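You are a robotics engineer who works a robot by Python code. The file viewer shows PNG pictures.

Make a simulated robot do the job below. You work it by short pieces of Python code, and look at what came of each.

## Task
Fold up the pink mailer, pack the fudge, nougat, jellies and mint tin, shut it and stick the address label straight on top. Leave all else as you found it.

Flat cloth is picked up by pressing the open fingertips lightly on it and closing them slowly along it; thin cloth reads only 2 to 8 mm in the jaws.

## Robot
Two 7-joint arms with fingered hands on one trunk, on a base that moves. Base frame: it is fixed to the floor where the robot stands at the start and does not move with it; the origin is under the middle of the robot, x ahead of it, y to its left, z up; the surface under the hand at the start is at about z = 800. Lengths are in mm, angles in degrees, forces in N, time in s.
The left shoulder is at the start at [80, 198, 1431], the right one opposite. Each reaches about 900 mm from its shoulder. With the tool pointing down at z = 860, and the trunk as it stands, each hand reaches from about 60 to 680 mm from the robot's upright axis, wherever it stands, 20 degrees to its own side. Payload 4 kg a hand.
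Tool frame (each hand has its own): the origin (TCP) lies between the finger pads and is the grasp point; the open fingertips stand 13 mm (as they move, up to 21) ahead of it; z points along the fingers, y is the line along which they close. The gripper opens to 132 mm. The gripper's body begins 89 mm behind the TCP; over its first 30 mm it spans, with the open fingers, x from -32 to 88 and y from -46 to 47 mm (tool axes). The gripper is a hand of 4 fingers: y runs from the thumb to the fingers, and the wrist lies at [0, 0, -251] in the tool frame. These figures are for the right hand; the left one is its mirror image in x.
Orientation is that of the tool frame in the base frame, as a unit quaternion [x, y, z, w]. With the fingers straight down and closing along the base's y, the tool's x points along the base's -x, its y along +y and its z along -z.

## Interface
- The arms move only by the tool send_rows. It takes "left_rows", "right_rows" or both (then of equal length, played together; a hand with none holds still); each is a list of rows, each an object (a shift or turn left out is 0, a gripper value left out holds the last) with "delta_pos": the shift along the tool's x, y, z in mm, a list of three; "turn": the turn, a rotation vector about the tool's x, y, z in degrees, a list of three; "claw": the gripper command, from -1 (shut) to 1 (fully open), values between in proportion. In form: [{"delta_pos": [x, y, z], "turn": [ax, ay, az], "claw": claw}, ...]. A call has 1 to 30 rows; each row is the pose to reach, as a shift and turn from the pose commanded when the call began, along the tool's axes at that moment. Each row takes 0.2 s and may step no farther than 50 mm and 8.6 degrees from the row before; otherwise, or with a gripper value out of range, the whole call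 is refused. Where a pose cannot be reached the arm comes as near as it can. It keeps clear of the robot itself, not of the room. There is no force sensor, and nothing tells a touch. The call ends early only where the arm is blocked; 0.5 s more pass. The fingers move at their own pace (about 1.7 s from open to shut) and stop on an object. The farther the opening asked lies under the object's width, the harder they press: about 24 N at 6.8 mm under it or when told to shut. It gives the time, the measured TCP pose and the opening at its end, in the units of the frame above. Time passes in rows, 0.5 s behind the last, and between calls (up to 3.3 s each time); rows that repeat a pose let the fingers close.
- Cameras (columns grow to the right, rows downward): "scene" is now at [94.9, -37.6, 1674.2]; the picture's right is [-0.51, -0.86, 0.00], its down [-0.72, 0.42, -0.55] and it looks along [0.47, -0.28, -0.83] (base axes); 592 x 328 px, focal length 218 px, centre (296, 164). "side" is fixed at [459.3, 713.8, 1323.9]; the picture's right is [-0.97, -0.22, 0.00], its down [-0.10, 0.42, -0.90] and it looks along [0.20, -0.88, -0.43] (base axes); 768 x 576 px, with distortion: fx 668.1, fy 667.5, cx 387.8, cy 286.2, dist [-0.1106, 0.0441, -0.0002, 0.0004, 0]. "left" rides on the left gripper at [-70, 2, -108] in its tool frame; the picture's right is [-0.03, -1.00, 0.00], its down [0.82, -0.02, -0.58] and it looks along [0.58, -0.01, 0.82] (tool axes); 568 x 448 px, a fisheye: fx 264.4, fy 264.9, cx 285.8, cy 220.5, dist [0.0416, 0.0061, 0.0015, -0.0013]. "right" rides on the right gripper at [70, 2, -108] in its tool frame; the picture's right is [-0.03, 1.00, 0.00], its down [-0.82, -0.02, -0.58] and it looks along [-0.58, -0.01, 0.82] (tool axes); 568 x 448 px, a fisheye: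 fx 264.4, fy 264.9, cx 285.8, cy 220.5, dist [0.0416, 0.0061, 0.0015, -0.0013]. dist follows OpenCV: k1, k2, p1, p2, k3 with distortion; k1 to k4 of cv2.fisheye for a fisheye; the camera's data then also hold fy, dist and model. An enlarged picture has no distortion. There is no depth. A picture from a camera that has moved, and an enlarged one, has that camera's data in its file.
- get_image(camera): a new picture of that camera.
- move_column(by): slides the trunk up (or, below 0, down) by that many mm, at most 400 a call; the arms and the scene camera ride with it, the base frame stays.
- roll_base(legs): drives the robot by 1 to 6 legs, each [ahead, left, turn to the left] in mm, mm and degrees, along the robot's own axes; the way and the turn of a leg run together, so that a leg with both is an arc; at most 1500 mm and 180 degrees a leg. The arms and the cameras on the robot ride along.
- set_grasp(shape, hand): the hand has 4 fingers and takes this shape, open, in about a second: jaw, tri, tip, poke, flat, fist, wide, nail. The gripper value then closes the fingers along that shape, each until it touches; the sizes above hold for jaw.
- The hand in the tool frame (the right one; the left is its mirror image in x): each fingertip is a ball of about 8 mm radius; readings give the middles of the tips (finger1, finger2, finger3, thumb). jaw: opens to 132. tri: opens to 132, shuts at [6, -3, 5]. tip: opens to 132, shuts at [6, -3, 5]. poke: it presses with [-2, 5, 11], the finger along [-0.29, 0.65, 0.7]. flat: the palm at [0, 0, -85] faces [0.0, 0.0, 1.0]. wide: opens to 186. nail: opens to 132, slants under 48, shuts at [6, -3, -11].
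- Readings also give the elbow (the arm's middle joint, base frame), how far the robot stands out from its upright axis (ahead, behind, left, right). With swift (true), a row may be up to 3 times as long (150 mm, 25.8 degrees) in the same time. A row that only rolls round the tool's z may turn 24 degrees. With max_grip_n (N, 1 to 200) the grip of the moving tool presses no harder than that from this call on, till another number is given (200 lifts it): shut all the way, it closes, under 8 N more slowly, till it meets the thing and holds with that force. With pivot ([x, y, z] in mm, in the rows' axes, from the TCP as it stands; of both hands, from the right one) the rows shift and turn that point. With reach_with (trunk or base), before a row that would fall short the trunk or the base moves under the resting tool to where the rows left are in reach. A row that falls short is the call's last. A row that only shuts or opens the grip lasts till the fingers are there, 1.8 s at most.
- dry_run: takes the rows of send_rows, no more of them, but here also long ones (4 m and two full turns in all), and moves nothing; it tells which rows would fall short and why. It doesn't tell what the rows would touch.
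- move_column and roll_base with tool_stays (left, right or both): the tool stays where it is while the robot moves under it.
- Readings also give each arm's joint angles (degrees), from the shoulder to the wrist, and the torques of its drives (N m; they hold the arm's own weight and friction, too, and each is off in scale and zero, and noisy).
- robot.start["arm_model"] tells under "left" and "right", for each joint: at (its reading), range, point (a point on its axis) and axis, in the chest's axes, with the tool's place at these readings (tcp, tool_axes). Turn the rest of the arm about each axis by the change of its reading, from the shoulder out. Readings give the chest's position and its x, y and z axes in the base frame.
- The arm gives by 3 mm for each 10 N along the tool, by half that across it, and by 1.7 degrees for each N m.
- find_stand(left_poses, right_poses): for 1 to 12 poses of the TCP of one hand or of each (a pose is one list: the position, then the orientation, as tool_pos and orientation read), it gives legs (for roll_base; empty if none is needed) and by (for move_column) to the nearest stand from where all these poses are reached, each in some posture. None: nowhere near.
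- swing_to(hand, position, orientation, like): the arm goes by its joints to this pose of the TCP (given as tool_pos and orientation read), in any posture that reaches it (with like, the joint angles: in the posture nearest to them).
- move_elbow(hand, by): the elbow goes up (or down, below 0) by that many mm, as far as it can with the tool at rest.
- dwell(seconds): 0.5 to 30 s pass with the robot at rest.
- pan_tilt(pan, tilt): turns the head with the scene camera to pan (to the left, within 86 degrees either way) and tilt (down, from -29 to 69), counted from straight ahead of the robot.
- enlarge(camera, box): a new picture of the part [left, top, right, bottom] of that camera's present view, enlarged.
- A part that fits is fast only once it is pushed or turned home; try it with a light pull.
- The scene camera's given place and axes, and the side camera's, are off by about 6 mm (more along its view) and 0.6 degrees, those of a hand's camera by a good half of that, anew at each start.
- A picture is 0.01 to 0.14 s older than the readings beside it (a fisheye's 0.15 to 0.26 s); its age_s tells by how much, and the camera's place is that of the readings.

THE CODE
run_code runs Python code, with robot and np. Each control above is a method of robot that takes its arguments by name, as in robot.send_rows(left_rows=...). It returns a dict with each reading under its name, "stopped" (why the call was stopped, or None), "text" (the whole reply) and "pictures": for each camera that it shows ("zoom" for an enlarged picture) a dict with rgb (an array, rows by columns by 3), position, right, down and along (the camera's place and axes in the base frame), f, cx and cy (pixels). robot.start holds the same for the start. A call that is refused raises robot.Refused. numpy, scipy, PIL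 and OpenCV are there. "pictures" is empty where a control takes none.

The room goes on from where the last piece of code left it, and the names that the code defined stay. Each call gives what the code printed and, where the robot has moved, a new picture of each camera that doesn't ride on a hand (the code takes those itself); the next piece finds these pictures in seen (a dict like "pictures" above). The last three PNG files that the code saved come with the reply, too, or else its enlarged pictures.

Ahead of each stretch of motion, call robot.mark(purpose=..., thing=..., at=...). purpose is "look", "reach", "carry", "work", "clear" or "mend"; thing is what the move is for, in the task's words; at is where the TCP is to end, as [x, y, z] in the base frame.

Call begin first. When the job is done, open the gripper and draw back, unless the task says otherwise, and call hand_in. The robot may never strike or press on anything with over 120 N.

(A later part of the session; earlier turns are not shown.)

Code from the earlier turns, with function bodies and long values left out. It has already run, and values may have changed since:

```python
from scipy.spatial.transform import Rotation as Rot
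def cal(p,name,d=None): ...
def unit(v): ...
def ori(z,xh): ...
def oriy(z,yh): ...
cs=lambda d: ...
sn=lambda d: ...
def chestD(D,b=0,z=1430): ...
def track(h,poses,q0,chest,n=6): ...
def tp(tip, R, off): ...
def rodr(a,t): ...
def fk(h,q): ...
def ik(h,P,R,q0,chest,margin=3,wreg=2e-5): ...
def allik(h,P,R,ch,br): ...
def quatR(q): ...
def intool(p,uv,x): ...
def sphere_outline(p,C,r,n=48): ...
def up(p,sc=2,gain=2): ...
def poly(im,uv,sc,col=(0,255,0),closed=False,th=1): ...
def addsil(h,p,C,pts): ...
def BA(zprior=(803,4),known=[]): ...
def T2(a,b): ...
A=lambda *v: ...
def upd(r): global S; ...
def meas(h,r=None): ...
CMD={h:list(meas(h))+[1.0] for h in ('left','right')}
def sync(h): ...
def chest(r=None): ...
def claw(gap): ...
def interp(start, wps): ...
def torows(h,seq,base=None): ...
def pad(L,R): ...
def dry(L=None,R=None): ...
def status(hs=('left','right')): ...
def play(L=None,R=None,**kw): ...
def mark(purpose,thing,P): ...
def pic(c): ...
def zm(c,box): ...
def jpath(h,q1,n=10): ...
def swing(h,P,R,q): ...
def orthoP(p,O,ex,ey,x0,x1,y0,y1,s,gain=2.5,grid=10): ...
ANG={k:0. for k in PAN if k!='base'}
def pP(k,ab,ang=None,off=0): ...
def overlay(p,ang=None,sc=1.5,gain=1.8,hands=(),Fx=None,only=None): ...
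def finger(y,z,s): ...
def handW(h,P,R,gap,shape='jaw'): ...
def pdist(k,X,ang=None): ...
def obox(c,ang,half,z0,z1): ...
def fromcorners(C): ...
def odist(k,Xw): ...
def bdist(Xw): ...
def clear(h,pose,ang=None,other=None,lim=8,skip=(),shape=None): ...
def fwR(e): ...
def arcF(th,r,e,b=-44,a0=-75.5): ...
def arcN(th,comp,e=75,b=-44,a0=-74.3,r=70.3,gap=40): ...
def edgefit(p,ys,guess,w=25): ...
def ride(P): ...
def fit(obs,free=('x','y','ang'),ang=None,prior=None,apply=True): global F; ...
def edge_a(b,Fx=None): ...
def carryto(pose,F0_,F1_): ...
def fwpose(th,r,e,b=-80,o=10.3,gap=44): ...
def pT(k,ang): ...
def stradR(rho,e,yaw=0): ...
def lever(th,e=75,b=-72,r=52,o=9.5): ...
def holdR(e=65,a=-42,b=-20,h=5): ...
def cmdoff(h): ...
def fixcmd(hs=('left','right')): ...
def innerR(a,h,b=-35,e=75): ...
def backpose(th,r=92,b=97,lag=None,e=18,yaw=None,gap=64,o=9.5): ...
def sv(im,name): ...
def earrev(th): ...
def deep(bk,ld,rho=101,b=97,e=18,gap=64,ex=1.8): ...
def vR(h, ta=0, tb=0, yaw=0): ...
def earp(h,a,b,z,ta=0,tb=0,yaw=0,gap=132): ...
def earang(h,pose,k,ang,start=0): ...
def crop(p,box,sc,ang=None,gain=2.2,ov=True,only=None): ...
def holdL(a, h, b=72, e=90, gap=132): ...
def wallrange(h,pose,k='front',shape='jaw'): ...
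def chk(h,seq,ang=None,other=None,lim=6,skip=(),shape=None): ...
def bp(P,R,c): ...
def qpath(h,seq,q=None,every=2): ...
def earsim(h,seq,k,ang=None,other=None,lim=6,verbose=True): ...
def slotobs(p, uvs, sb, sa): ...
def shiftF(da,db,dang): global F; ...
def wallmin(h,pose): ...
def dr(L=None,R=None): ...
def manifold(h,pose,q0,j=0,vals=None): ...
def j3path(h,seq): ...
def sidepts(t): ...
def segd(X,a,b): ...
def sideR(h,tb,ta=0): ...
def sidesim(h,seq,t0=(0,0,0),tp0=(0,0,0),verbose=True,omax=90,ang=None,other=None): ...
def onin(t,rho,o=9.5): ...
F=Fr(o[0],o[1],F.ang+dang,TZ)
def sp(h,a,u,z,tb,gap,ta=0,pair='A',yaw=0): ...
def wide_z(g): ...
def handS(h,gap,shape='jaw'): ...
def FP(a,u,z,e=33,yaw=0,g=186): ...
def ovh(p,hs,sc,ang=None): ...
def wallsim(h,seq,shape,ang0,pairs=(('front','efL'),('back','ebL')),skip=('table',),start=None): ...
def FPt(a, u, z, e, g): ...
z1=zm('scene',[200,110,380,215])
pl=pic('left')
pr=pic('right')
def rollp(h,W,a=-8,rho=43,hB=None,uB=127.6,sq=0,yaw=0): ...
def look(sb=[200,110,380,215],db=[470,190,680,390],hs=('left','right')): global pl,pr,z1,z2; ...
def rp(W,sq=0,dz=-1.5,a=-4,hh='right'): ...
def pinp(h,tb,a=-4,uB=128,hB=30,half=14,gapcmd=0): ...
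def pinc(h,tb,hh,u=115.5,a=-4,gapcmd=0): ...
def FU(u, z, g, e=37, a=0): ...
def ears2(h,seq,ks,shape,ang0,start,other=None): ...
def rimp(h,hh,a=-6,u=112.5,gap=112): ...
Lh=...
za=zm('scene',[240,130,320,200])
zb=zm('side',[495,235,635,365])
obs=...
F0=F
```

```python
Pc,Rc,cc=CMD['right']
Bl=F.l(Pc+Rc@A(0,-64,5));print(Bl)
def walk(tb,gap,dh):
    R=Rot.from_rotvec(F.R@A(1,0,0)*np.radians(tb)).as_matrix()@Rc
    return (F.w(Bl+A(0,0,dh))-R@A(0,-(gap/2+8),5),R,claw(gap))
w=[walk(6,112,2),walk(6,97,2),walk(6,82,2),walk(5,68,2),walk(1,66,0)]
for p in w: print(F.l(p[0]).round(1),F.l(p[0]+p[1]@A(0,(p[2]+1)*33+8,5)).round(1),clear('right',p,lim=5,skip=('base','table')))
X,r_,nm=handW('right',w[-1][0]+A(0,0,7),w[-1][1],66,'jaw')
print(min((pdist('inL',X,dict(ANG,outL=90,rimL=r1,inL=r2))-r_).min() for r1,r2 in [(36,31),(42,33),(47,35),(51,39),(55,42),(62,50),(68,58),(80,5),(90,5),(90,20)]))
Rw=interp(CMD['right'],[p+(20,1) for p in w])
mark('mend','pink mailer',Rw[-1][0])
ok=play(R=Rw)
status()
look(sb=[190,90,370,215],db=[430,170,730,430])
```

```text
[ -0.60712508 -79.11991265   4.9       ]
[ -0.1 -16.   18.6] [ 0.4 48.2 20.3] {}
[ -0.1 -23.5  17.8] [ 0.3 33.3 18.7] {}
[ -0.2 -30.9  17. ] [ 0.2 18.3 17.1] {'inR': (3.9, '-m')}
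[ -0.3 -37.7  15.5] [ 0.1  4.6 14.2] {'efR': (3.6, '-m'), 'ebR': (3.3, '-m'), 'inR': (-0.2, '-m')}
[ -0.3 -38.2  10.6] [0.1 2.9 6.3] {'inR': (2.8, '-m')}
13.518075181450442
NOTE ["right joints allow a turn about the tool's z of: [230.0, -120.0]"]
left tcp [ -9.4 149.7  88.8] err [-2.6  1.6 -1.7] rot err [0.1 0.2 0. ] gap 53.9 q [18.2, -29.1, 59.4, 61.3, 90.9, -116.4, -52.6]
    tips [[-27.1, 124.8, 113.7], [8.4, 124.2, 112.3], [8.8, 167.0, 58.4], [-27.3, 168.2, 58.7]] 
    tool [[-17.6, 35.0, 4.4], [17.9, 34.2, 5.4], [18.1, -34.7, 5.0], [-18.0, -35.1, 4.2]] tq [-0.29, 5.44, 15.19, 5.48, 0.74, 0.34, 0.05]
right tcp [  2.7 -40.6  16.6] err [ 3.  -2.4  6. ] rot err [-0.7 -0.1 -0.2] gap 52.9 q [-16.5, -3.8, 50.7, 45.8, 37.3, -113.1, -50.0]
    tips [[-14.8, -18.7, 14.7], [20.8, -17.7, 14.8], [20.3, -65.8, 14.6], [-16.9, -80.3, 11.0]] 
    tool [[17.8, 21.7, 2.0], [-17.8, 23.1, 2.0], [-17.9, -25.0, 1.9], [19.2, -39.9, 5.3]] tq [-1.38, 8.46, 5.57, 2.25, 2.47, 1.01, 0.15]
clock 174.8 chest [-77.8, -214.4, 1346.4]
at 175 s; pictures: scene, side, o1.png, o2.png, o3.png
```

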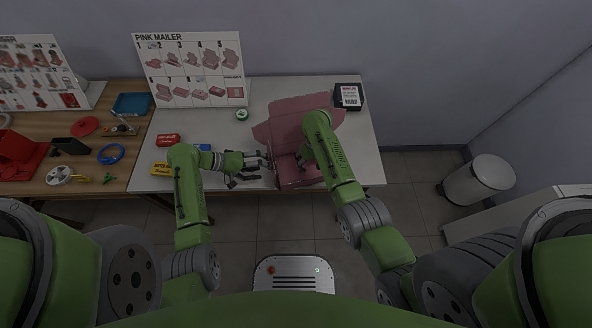

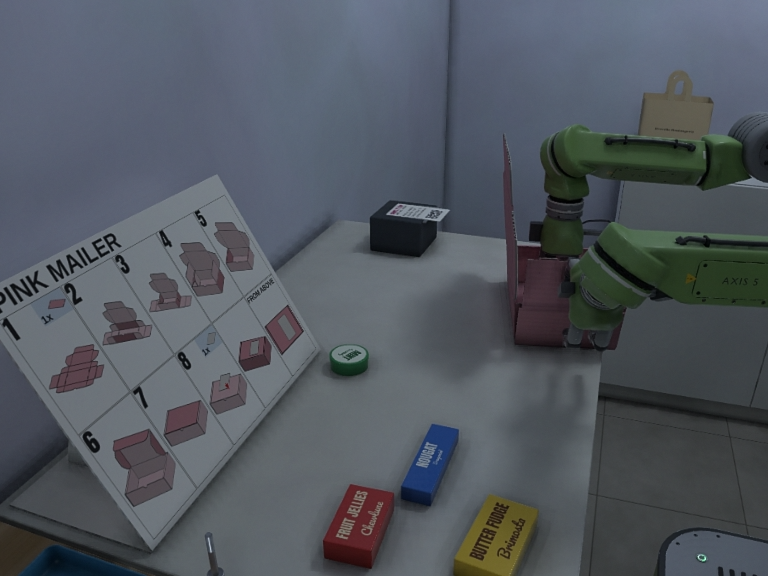

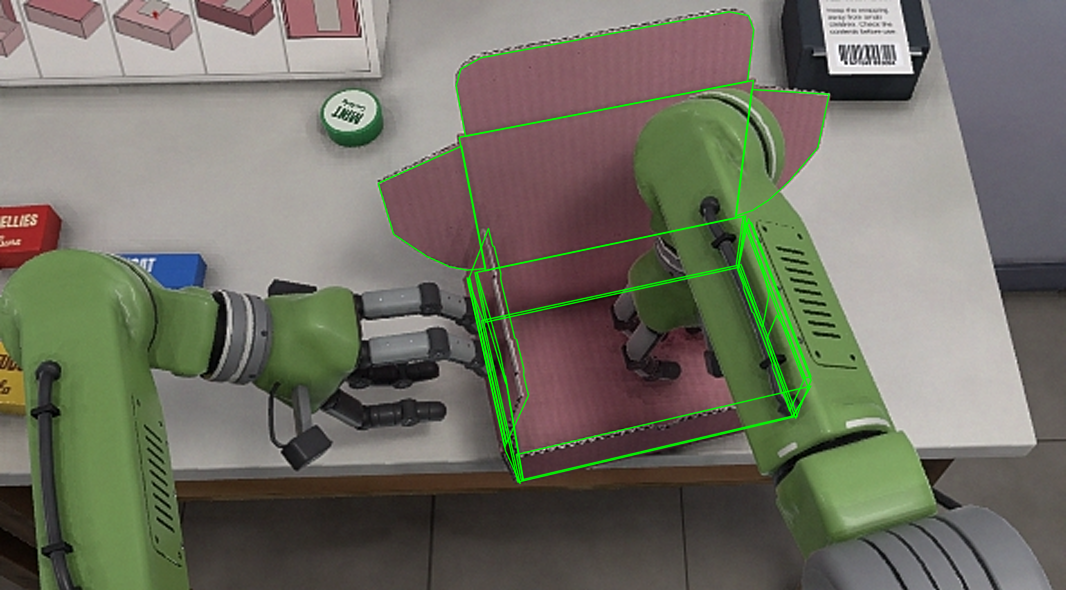

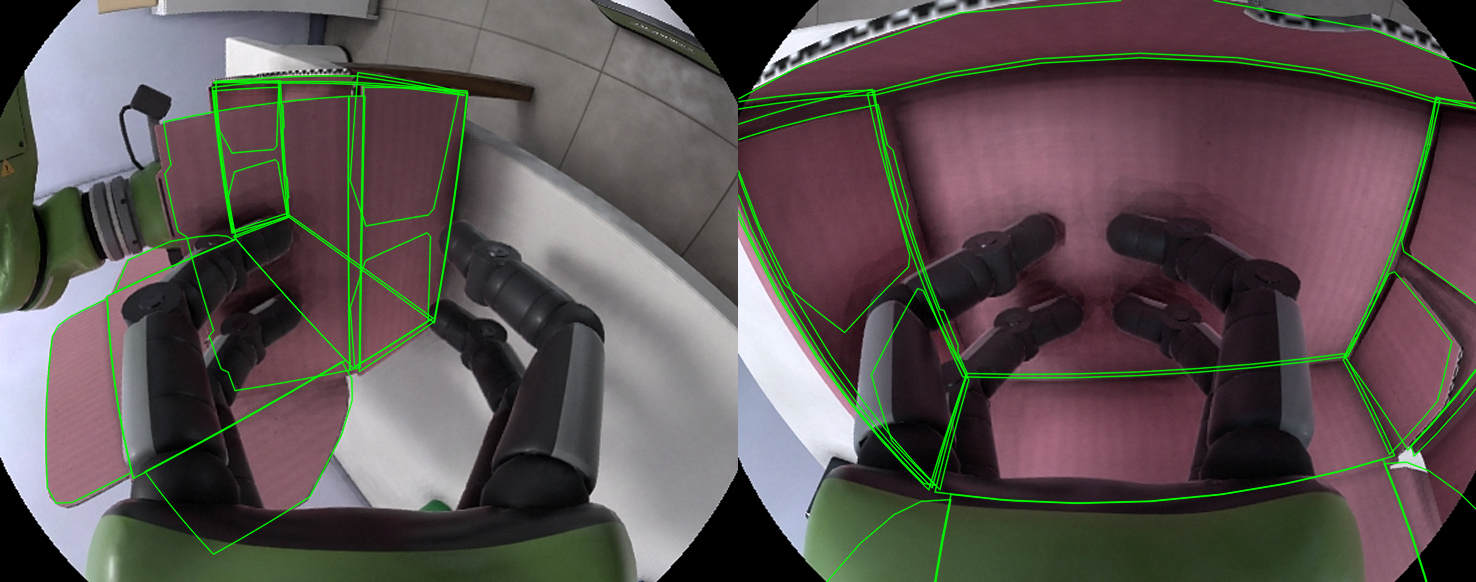

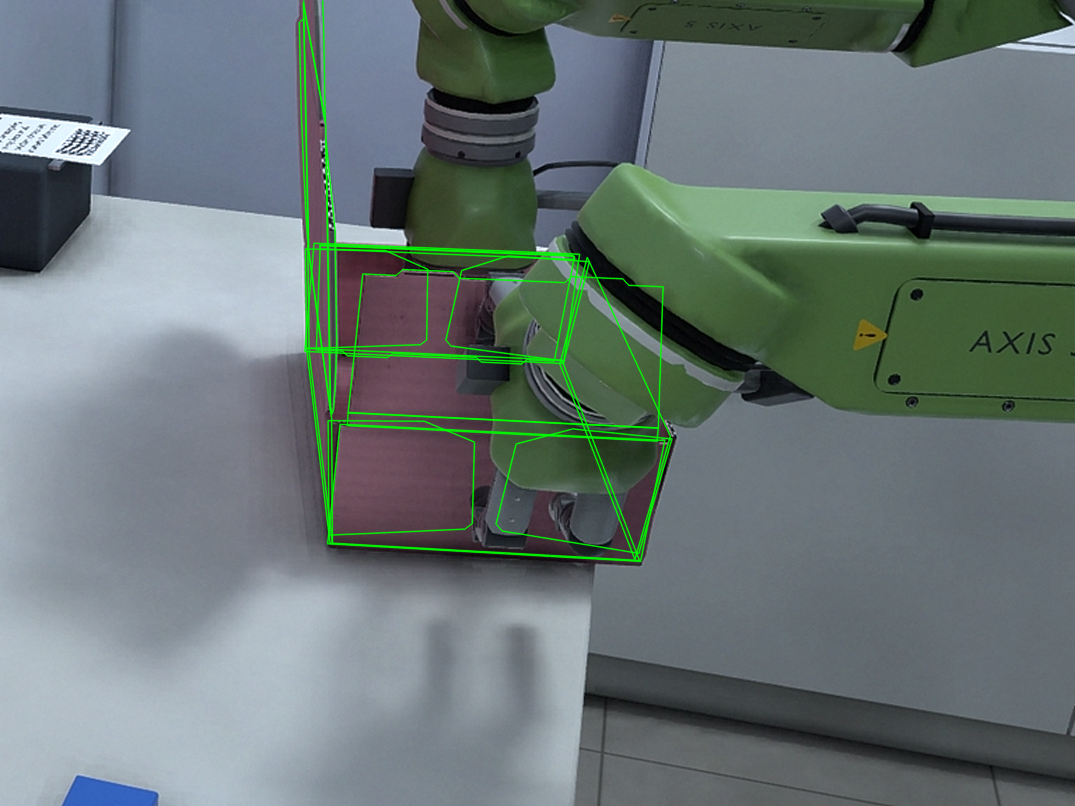

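```python
seq=[sp('left',-7,104,115,52,54)]+[rollp('left',W,-6) for W in (145,158,172)]+[rp(W,a=-5,hh='left') for W in (186,200,215,230,245,260)]
for p in seq+[pinp('left',10,hB=28.5,half=13.5),pinc('left',-3,28)]:
    g=(p[2]+1)*66;print(F.l(p[0]).round(1),round(g,1),'A',F.l(p[0]+p[1]@A(0,g/2+8,5)).round(1),'B',F.l(p[0]+p[1]@A(0,-g/2-8,5)).round(1),'tilt',round(np.degrees(np.arctan2(-(F.R.T@p[1])[1,2],-(F.R.T@p[1])[2,2])),1),clear('left',p,other=CMD['right'],lim=5,skip=('outL','rimL','inL','efL','ebL')))
Lr=interp(CMD['left'],[p+(10,) for p in seq[:6]])
print(len(Lr),dr(Lr))
mark('work','pink mailer',Lr[-1][0])
ok=play(L=Lr)
status()
ANG.update(outL=90,rimL=60,inL=50)
look(sb=[220,110,340,205],db=[470,200,690,400])
```

```text
[ -7.  129.5  90.5] 54.0 A [ -7. 104. 115.] B [ -7.  147.1  59.8] tilt 52.0 {}
[ -6.  110.5  85. ] 56.0 A [ -6.   85.2 111.2] B [ -6.  127.6  53. ] tilt 53.9 {}
[ -6.  106.5  80.3] 56.5 A [ -6.   78.1 103.3] B [ -6.  127.6  50.4] tilt 46.9 {}
[ -6.  103.2  74.3] 55.6 A [-6.  72.5 93.3] B [ -6.  127.6  47.6] tilt 39.7 {}
[ -5.  101.2  66.3] 53.2 A [-5.  69.4 80.8] B [ -5.  127.6  43.4] tilt 32.7 {}
[ -5.  100.5  59.7] 49.1 A [-5.  69.  69.4] B [ -5.  127.6  40.9] tilt 25.9 {}
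[ -5.  101.2  52.7] 43.3 A [-5.  71.6 57.6] B [ -5.  127.6  38.3] tilt 19.0 {}
[ -5.  103.4  46.1] 35.9 A [-5.  77.  46.9] B [ -5.  127.6  35.6] tilt 12.6 {}
[ -5.  106.8  40.4] 27.0 A [-5.  84.9 38. ] B [ -5.  127.6  32.9] tilt 6.7 {}
[ -5.  111.3  35.8] 16.9 A [-5.  94.7 31.4] B [ -5.  127.6  30.3] tilt 1.9 {}
[ -4.  115.6  35.8] 0.0 A [ -4.  106.8  32.2] B [ -4.  122.6  29.5] tilt 10.0 {}
[ -4.  115.4  29. ] 0.0 A [ -4.  107.7  23.6] B [ -4.  123.7  24.4] tilt -3.0 {}
8 every row is in reach
NOTE ["left joints allow a turn about the tool's z of: [140.0, -220.0]"]
left tcp [ -5.3 101.9  59.6] err [-0.3  1.4 -0.1] rot err [-0.2 -0.  -0.1] gap 48.4 q [-4.2, -26.6, 61.4, 63.1, 59.4, -108.3, -35.6]
    tips [[-23.5, 69.7, 68.8], [12.1, 70.2, 69.9], [12.7, 128.1, 41.8], [-23.3, 128.7, 40.9]] 
    tool [[-18.1, 33.0, 5.9], [17.5, 33.0, 4.7], [18.0, -31.4, 4.4], [-18.0, -32.3, 5.0]] tq [-0.3, 6.04, 13.72, 4.96, 0.15, 0.14, -0.01]
right tcp [  4.1 -38.6  17.9] err [ 4.3 -0.4  7.3] rot err [-0.4 -0.7 -0. ] gap 66.4 q [-16.6, -4.2, 50.9, 46.3, 37.6, -112.8, -50.2]
    tips [[-13.9, 3.7, 12.2], [23.0, 2.5, 14.3], [22.4, -80.7, 12.6], [-15.1, -79.7, 11.5]] 
    tool [[18.4, 42.1, 5.9], [-18.5, 41.2, 4.3], [-18.6, -42.0, 5.1], [18.9, -41.4, 5.7]] tq [0.54, 5.65, 4.49, 1.57, -0.12, -0.16, 0.12]
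clock 177.3 chest [-78.0, -213.9, 1346.4]
at 178 s; pictures: scene, side, o1.png, o2.png, o3.png
```

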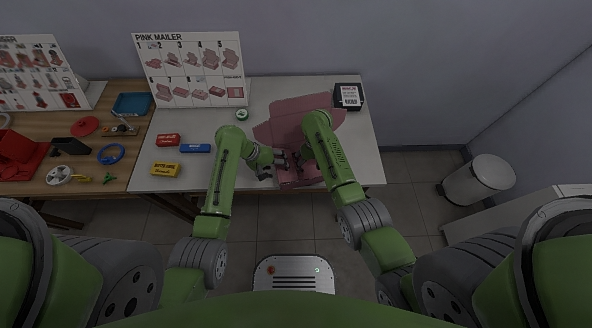

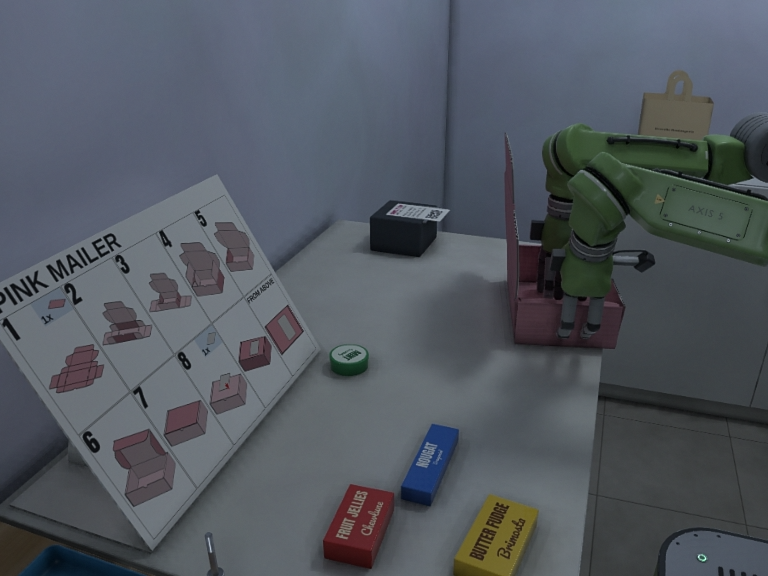

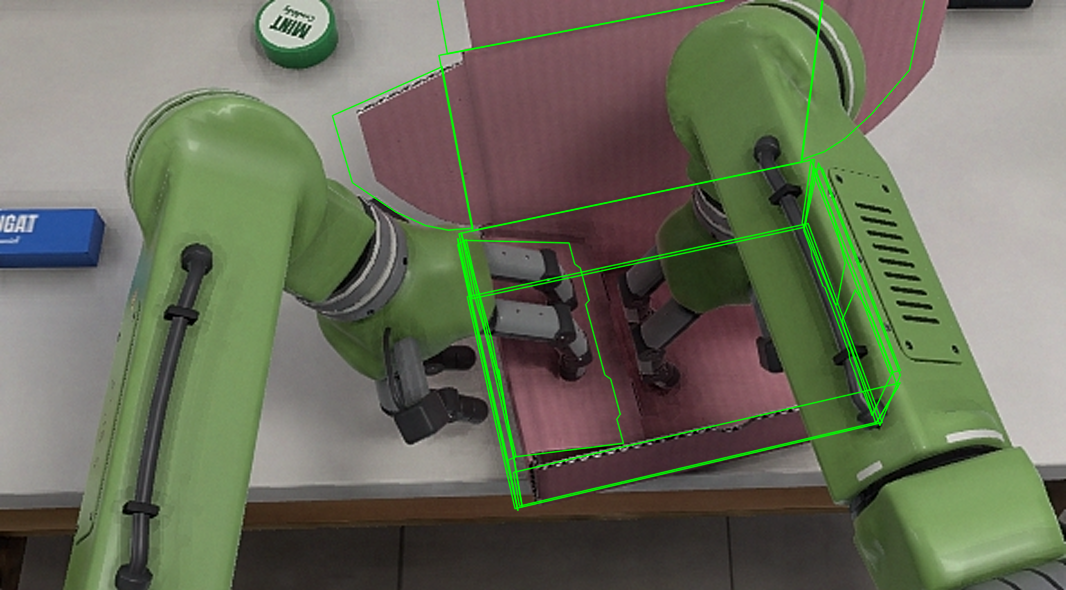

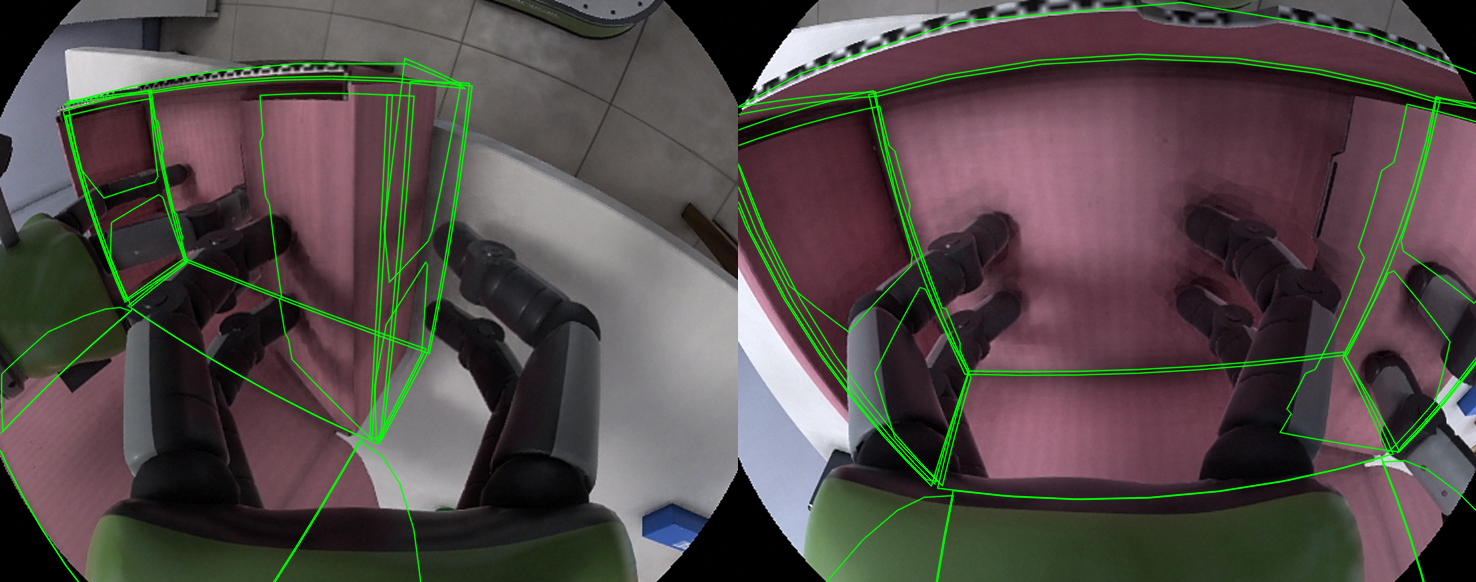

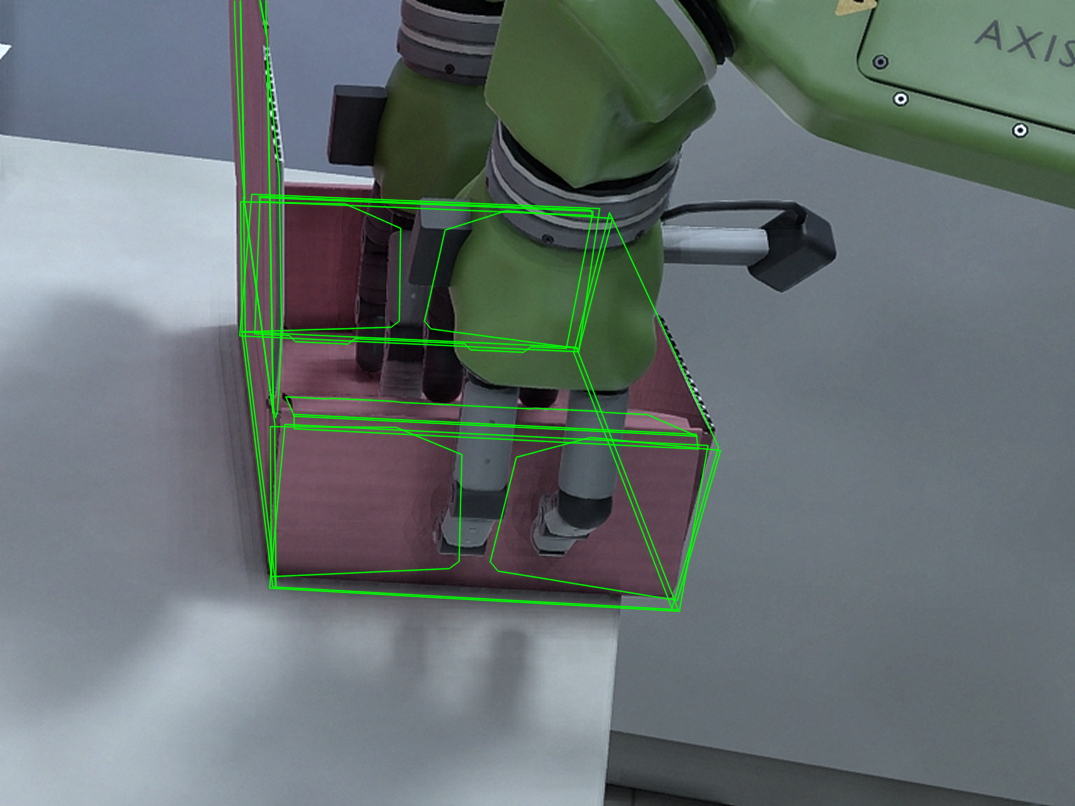

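```python
za=zm('scene',[255,135,325,200]);zb=zm('side',[500,270,640,360])
sv(up(za,1.8,1.8),'o1.png');sv(up(zb,1.5,1.8),'o2.png');sv(np.hstack([up(pl,1.6,1.8),up(pr,1.6,1.8)]),'o3.png')
```

```text
at 178 s; pictures: o1.png, o2.png, o3.png
```

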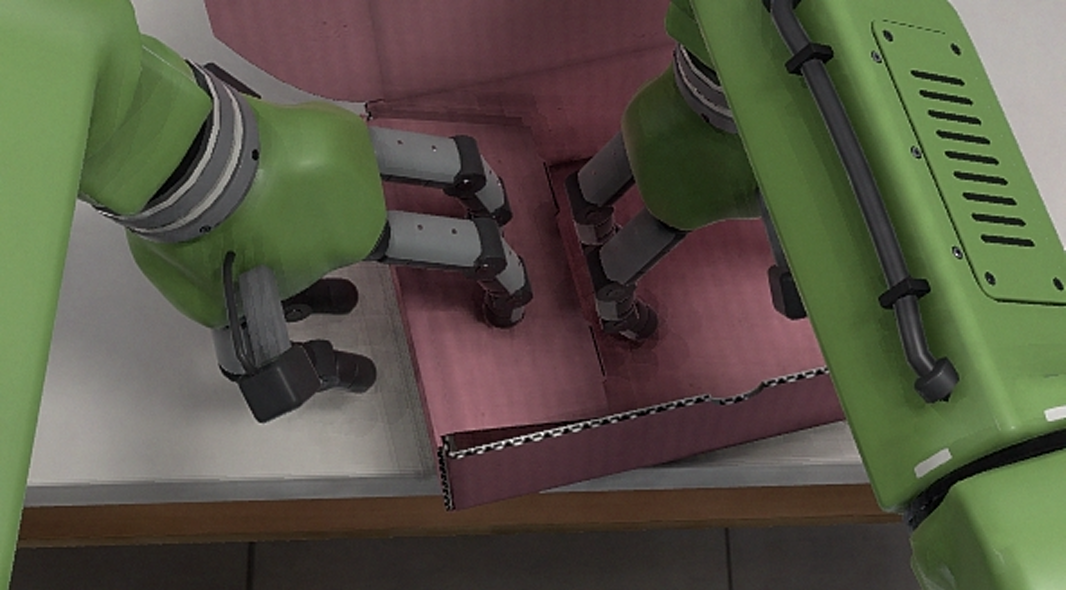

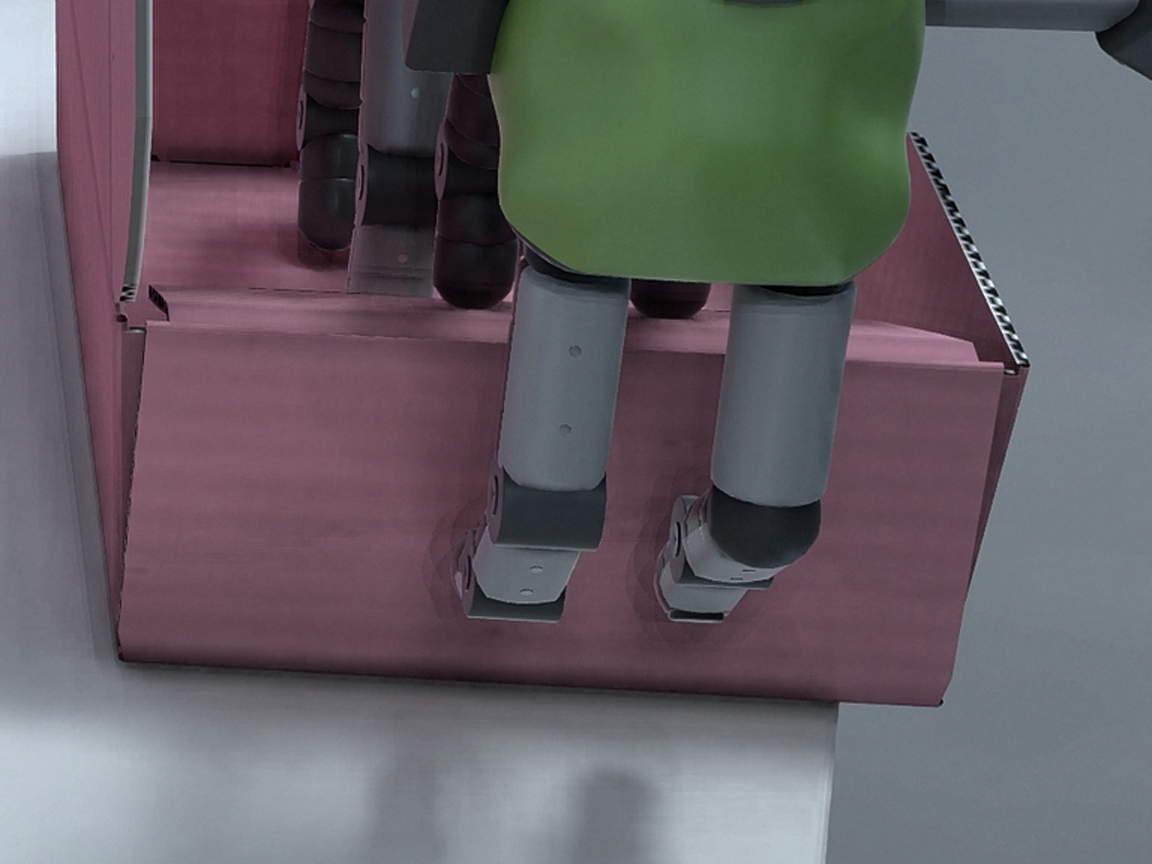

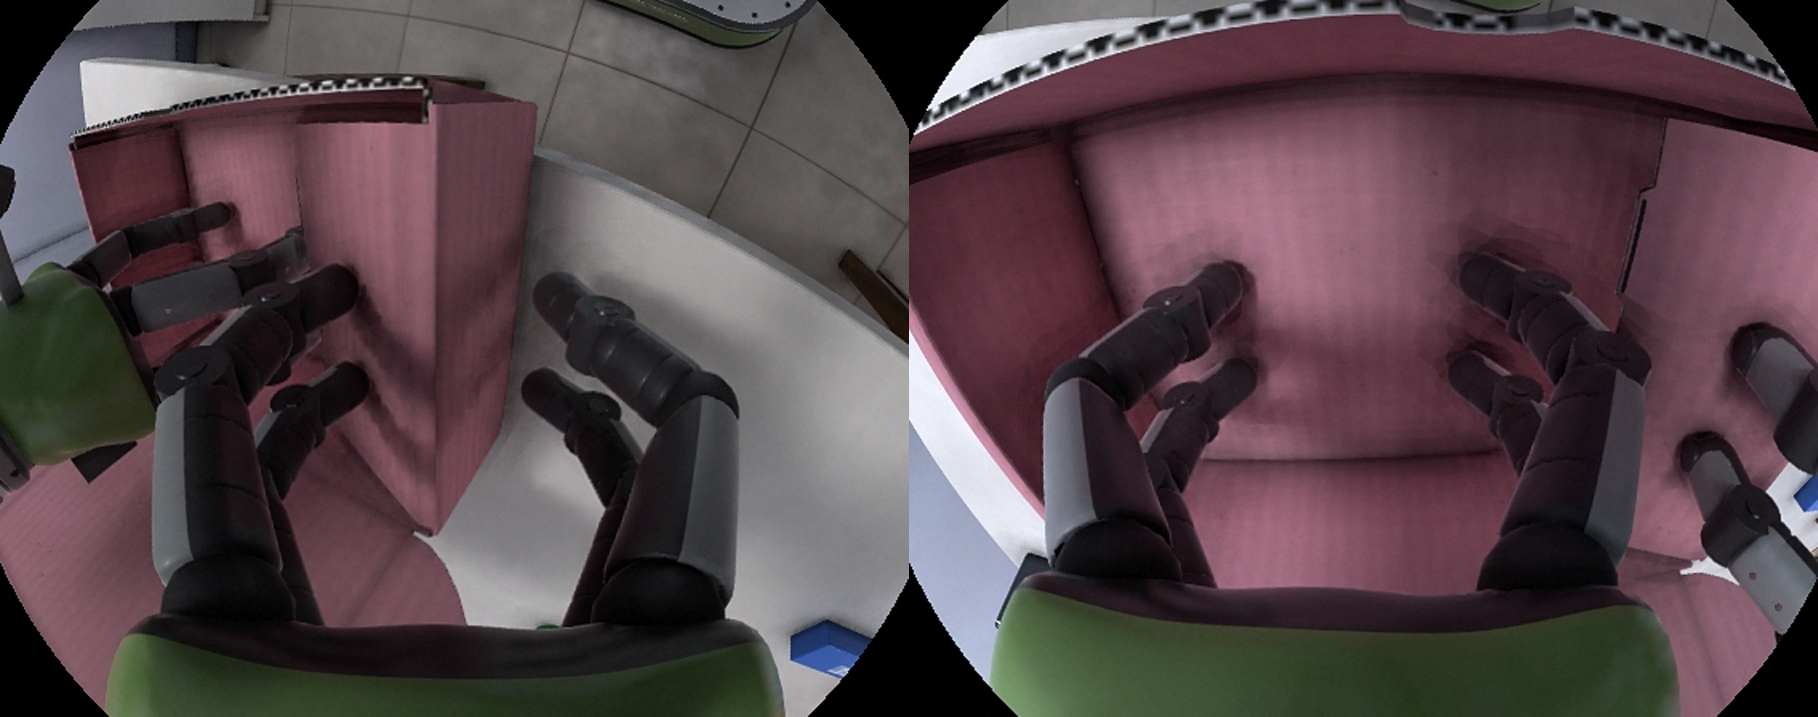

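```python
obs=[(za,A(449,511)/1.8,'outL',(-77.5,118),1.5),(za,A(451,455)/1.8,'front',(-147,115),1.5),
(zb,A(121,660)/1.5,'outL',(77.5,118),3),(zb,A(942,704)/1.5,'outL',(-77.5,118),3),(zb,A(147,322)/1.5,'outL',(77.5,189.5),3),(zb,A(1003,363)/1.5,'outL',(-77.5,189.5),3),(zb,A(1028,367)/1.5,'front',(-147,115),3),
(pl,A(436,103)/1.6,'outL',(-77.5,189.5),3),(pl,A(535,102)/1.6,'outL',(-77.5,118),3),(pl,A(437,535)/1.6,'outL',(77.5,189.5),3),(pl,A(502,430)/1.6,'outL',(77.5,118),3),
(pr,A(1666-909,117)/1.6,'inL',(-71,264.5),3),(pl,A(297,123)/1.6,'inL',(-71,264.5),3),(pl,A(426,122)/1.6,'inL',(-74,196),3),(z1,A(358,114)/1.8,'flL',(269,168.5),0)]
F0=F
Fx,a_=fit(obs,free=('x','y','ang','outL','rimL','inL','front','lid'))
print(F0.l(F.o),F.ang-F0.ang)
status()
look(sb=[220,110,340,205],db=[470,200,690,400])
```

```text
{'x': 409.7, 'y': -325.1, 'ang': 6.9, 'outL': 91.4, 'rimL': 152.9, 'inL': -45.9, 'front': 84.8, 'lid': 0.9} resid mm [1.6 0.7 1.4 0.8 0.5 1.7 0.5 0.8 2.9 1.  2.3 1.  0.9 1.7 1. ]
[  1.55194241 -14.95283325   0.        ] 0.327162548375977
left tcp [ -6.2 116.9  59.6] err [-0.3  1.4 -0.1] rot err [-0.2 -0.  -0.1] gap 48.4 q [-4.2, -26.6, 61.4, 63.1, 59.4, -108.3, -35.6]
    tips [[-24.5, 84.8, 68.8], [11.1, 85.1, 69.9], [12.0, 143.0, 41.8], [-24.0, 143.8, 40.9]] 
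    tool [[-18.1, 33.0, 5.9], [17.5, 33.0, 4.7], [18.0, -31.4, 4.4], [-18.0, -32.3, 5.0]] tq [-0.3, 6.04, 13.72, 4.96, 0.15, 0.14, -0.01]
right tcp [  2.4 -23.6  17.9] err [ 4.3 -0.4  7.3] rot err [-0.4 -0.7 -0. ] gap 66.4 q [-16.6, -4.2, 50.9, 46.3, 37.6, -112.8, -50.2]
    tips [[-15.3, 18.8, 12.2], [21.5, 17.3, 14.3], [20.4, -65.9, 12.6], [-17.1, -64.7, 11.5]] 
    tool [[18.4, 42.1, 5.9], [-18.5, 41.2, 4.3], [-18.6, -42.0, 5.1], [18.9, -41.4, 5.7]] tq [0.54, 5.65, 4.49, 1.57, -0.12, -0.16, 0.12]
clock 177.3 chest [-78.0, -213.9, 1346.4]
at 178 s; pictures: o1.png, o2.png, o3.png
```

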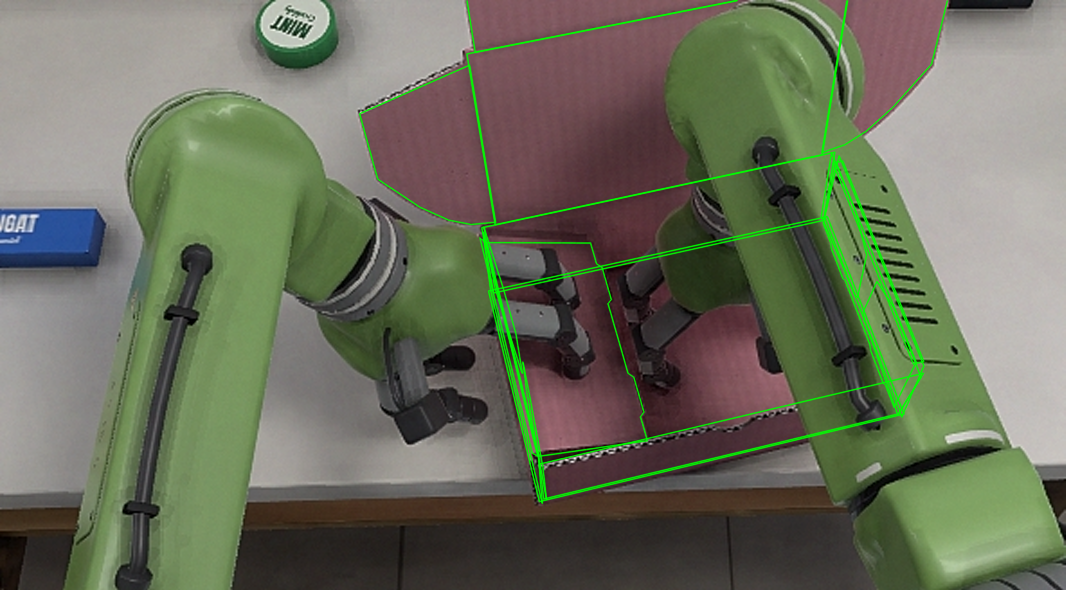

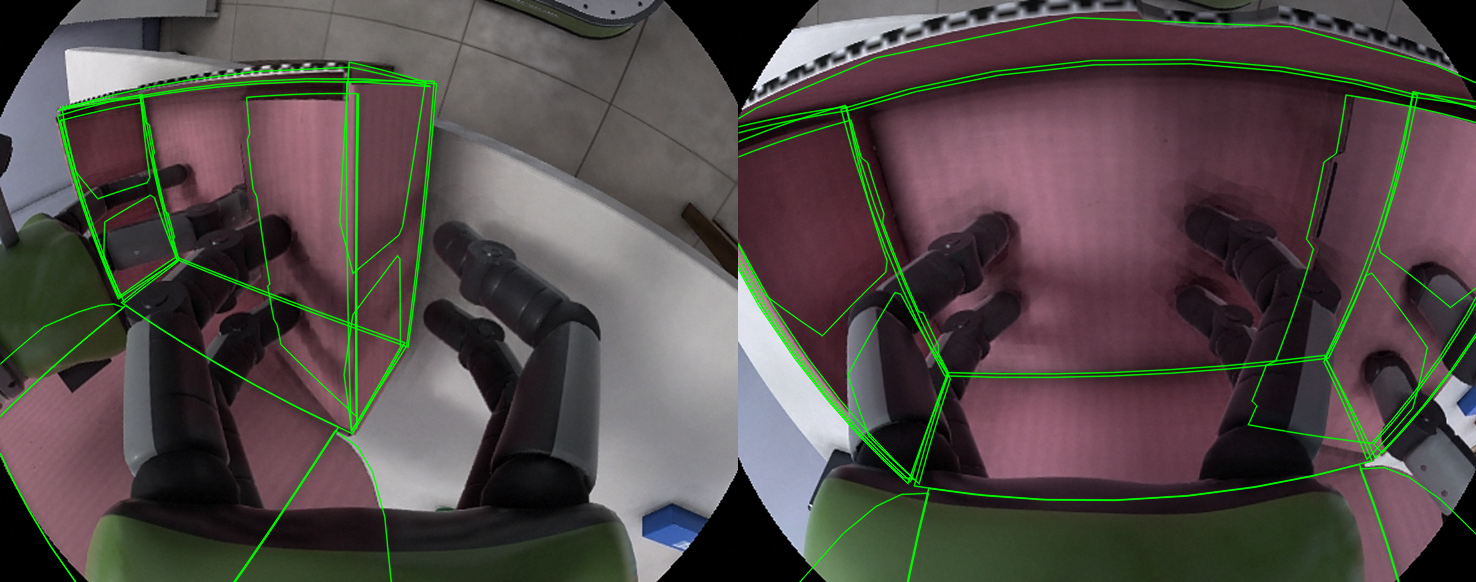

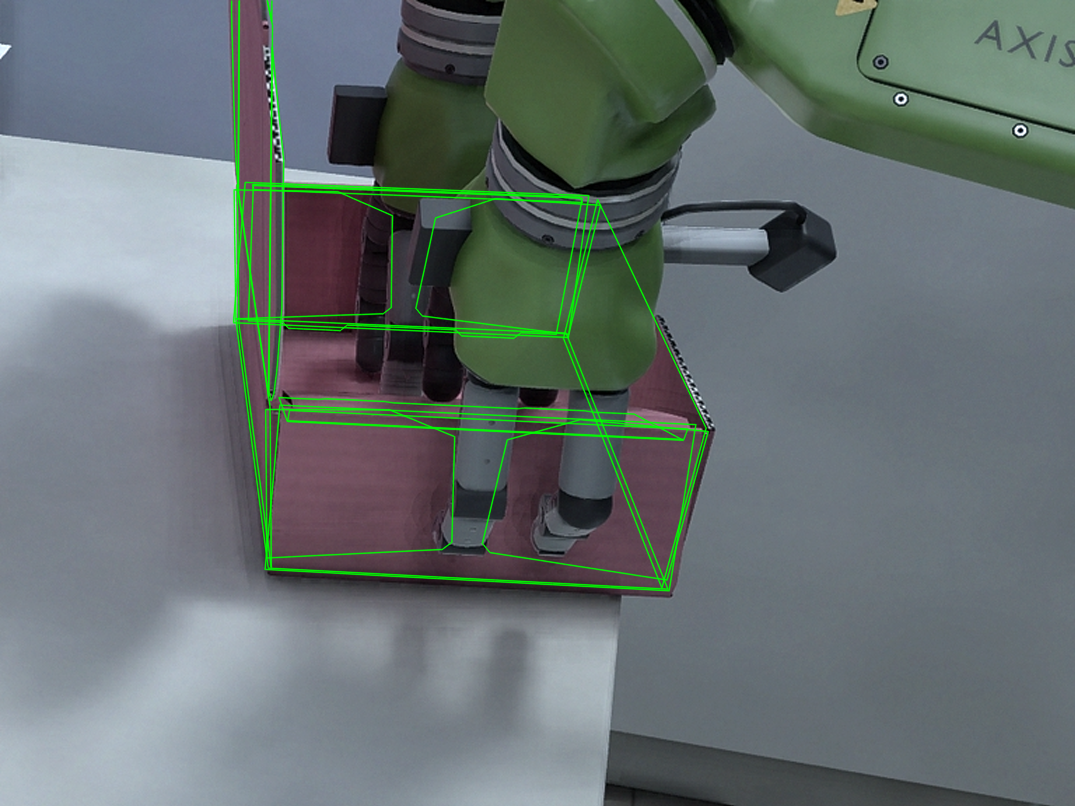

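```python
ANG.update(outL=90,rimL=75,inL=33)
def rq(W,rho,a=-5,dz=-1.0):
    p=rollp('left',W,a,rho=rho);return (p[0]+A(0,0,dz),p[1],p[2])
seq=[rq(203,34),rq(215,39),rq(230,43),rq(243,43)]
for p in seq:
    g=(p[2]+1)*66;print(F.l(p[0]).round(1),round(g,1),'A',F.l(p[0]+p[1]@A(0,g/2+8,5)).round(1),'B',F.l(p[0]+p[1]@A(0,-g/2-8,5)).round(1),'tilt',round(np.degrees(np.arctan2(-(F.R.T@p[1])[1,2],-(F.R.T@p[1])[2,2])),1),clear('left',p,other=CMD['right'],lim=5,skip=('outL','rimL','inL','efL','ebL')))
Lr=interp(CMD['left'],[p+(7,) for p in seq])
print(len(Lr))
```

```text
[ -5.  105.2  60.3] 42.4 A [-5.  77.6 71. ] B [ -5.  127.6  40.9] tilt 31.1 {}
[ -5.  103.1  54.2] 41.0 A [-5.  74.8 60.4] B [ -5.  127.6  38.8] tilt 22.3 {'hand': (22.9, '+tip', '+m')}
[ -5.  103.4  46.6] 35.9 A [-5.  77.  47.4] B [ -5.  127.6  36.1] tilt 12.6 {'hand': (19.9, '+m', '+m')}
[ -5.  106.3  41.6] 28.3 A [-5.  83.7 39.5] B [ -5.  127.6  33.8] tilt 7.4 {'hand': (18.9, '+m', '+m')}
7
at 178 s; pictures: none, as the robot has not moved
```

```python
mark('work','pink mailer',Lr[-1][0])
ok=play(L=Lr,max_grip_n=24)
status()
ANG.update(outL=90,rimL=85,inL=68)
look(sb=[240,120,340,205],db=[470,220,670,380])
```

```text
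NOTE ["left joints allow a turn about the tool's z of: [160.0, -200.0]"]
left tcp [ -5.7 107.5  42.2] err [-0.7  1.2  0.6] rot err [0.2 0.2 0.1] gap 29.8 q [-16.2, -18.5, 61.7, 54.1, 44.3, -114.8, -20.6]
    tips [[-24.2, 89.3, 41.2], [11.4, 87.9, 41.8], [12.4, 125.6, 35.4], [-23.0, 126.5, 35.5]] 
    tool [[-18.5, 17.9, 3.3], [17.1, 19.4, 2.8], [18.2, -18.8, 4.4], [-17.2, -19.7, 4.3]] tq [-1.11, 8.18, 15.11, 4.82, 0.26, 0.49, -0.02]
right tcp [  2.3 -24.1  17.8] err [ 4.3 -0.9  7.2] rot err [-0.4 -0.7 -0. ] gap 65.8 q [-16.6, -4.2, 50.9, 46.3, 37.5, -112.7, -50.2]
    tips [[-14.7, 17.2, 13.0], [21.5, 16.8, 14.2], [19.0, -64.5, 12.9], [-17.1, -65.2, 11.4]] 
    tool [[17.7, 41.0, 5.0], [-18.5, 41.2, 4.3], [-17.2, -40.2, 4.7], [18.9, -41.4, 5.7]] tq [0.57, 6.05, 4.57, 1.29, 0.52, -0.14, 0.05]
clock 179.6 chest [-77.8, -213.1, 1345.4]
at 180 s; pictures: scene, side, o1.png, o2.png, o3.png
```

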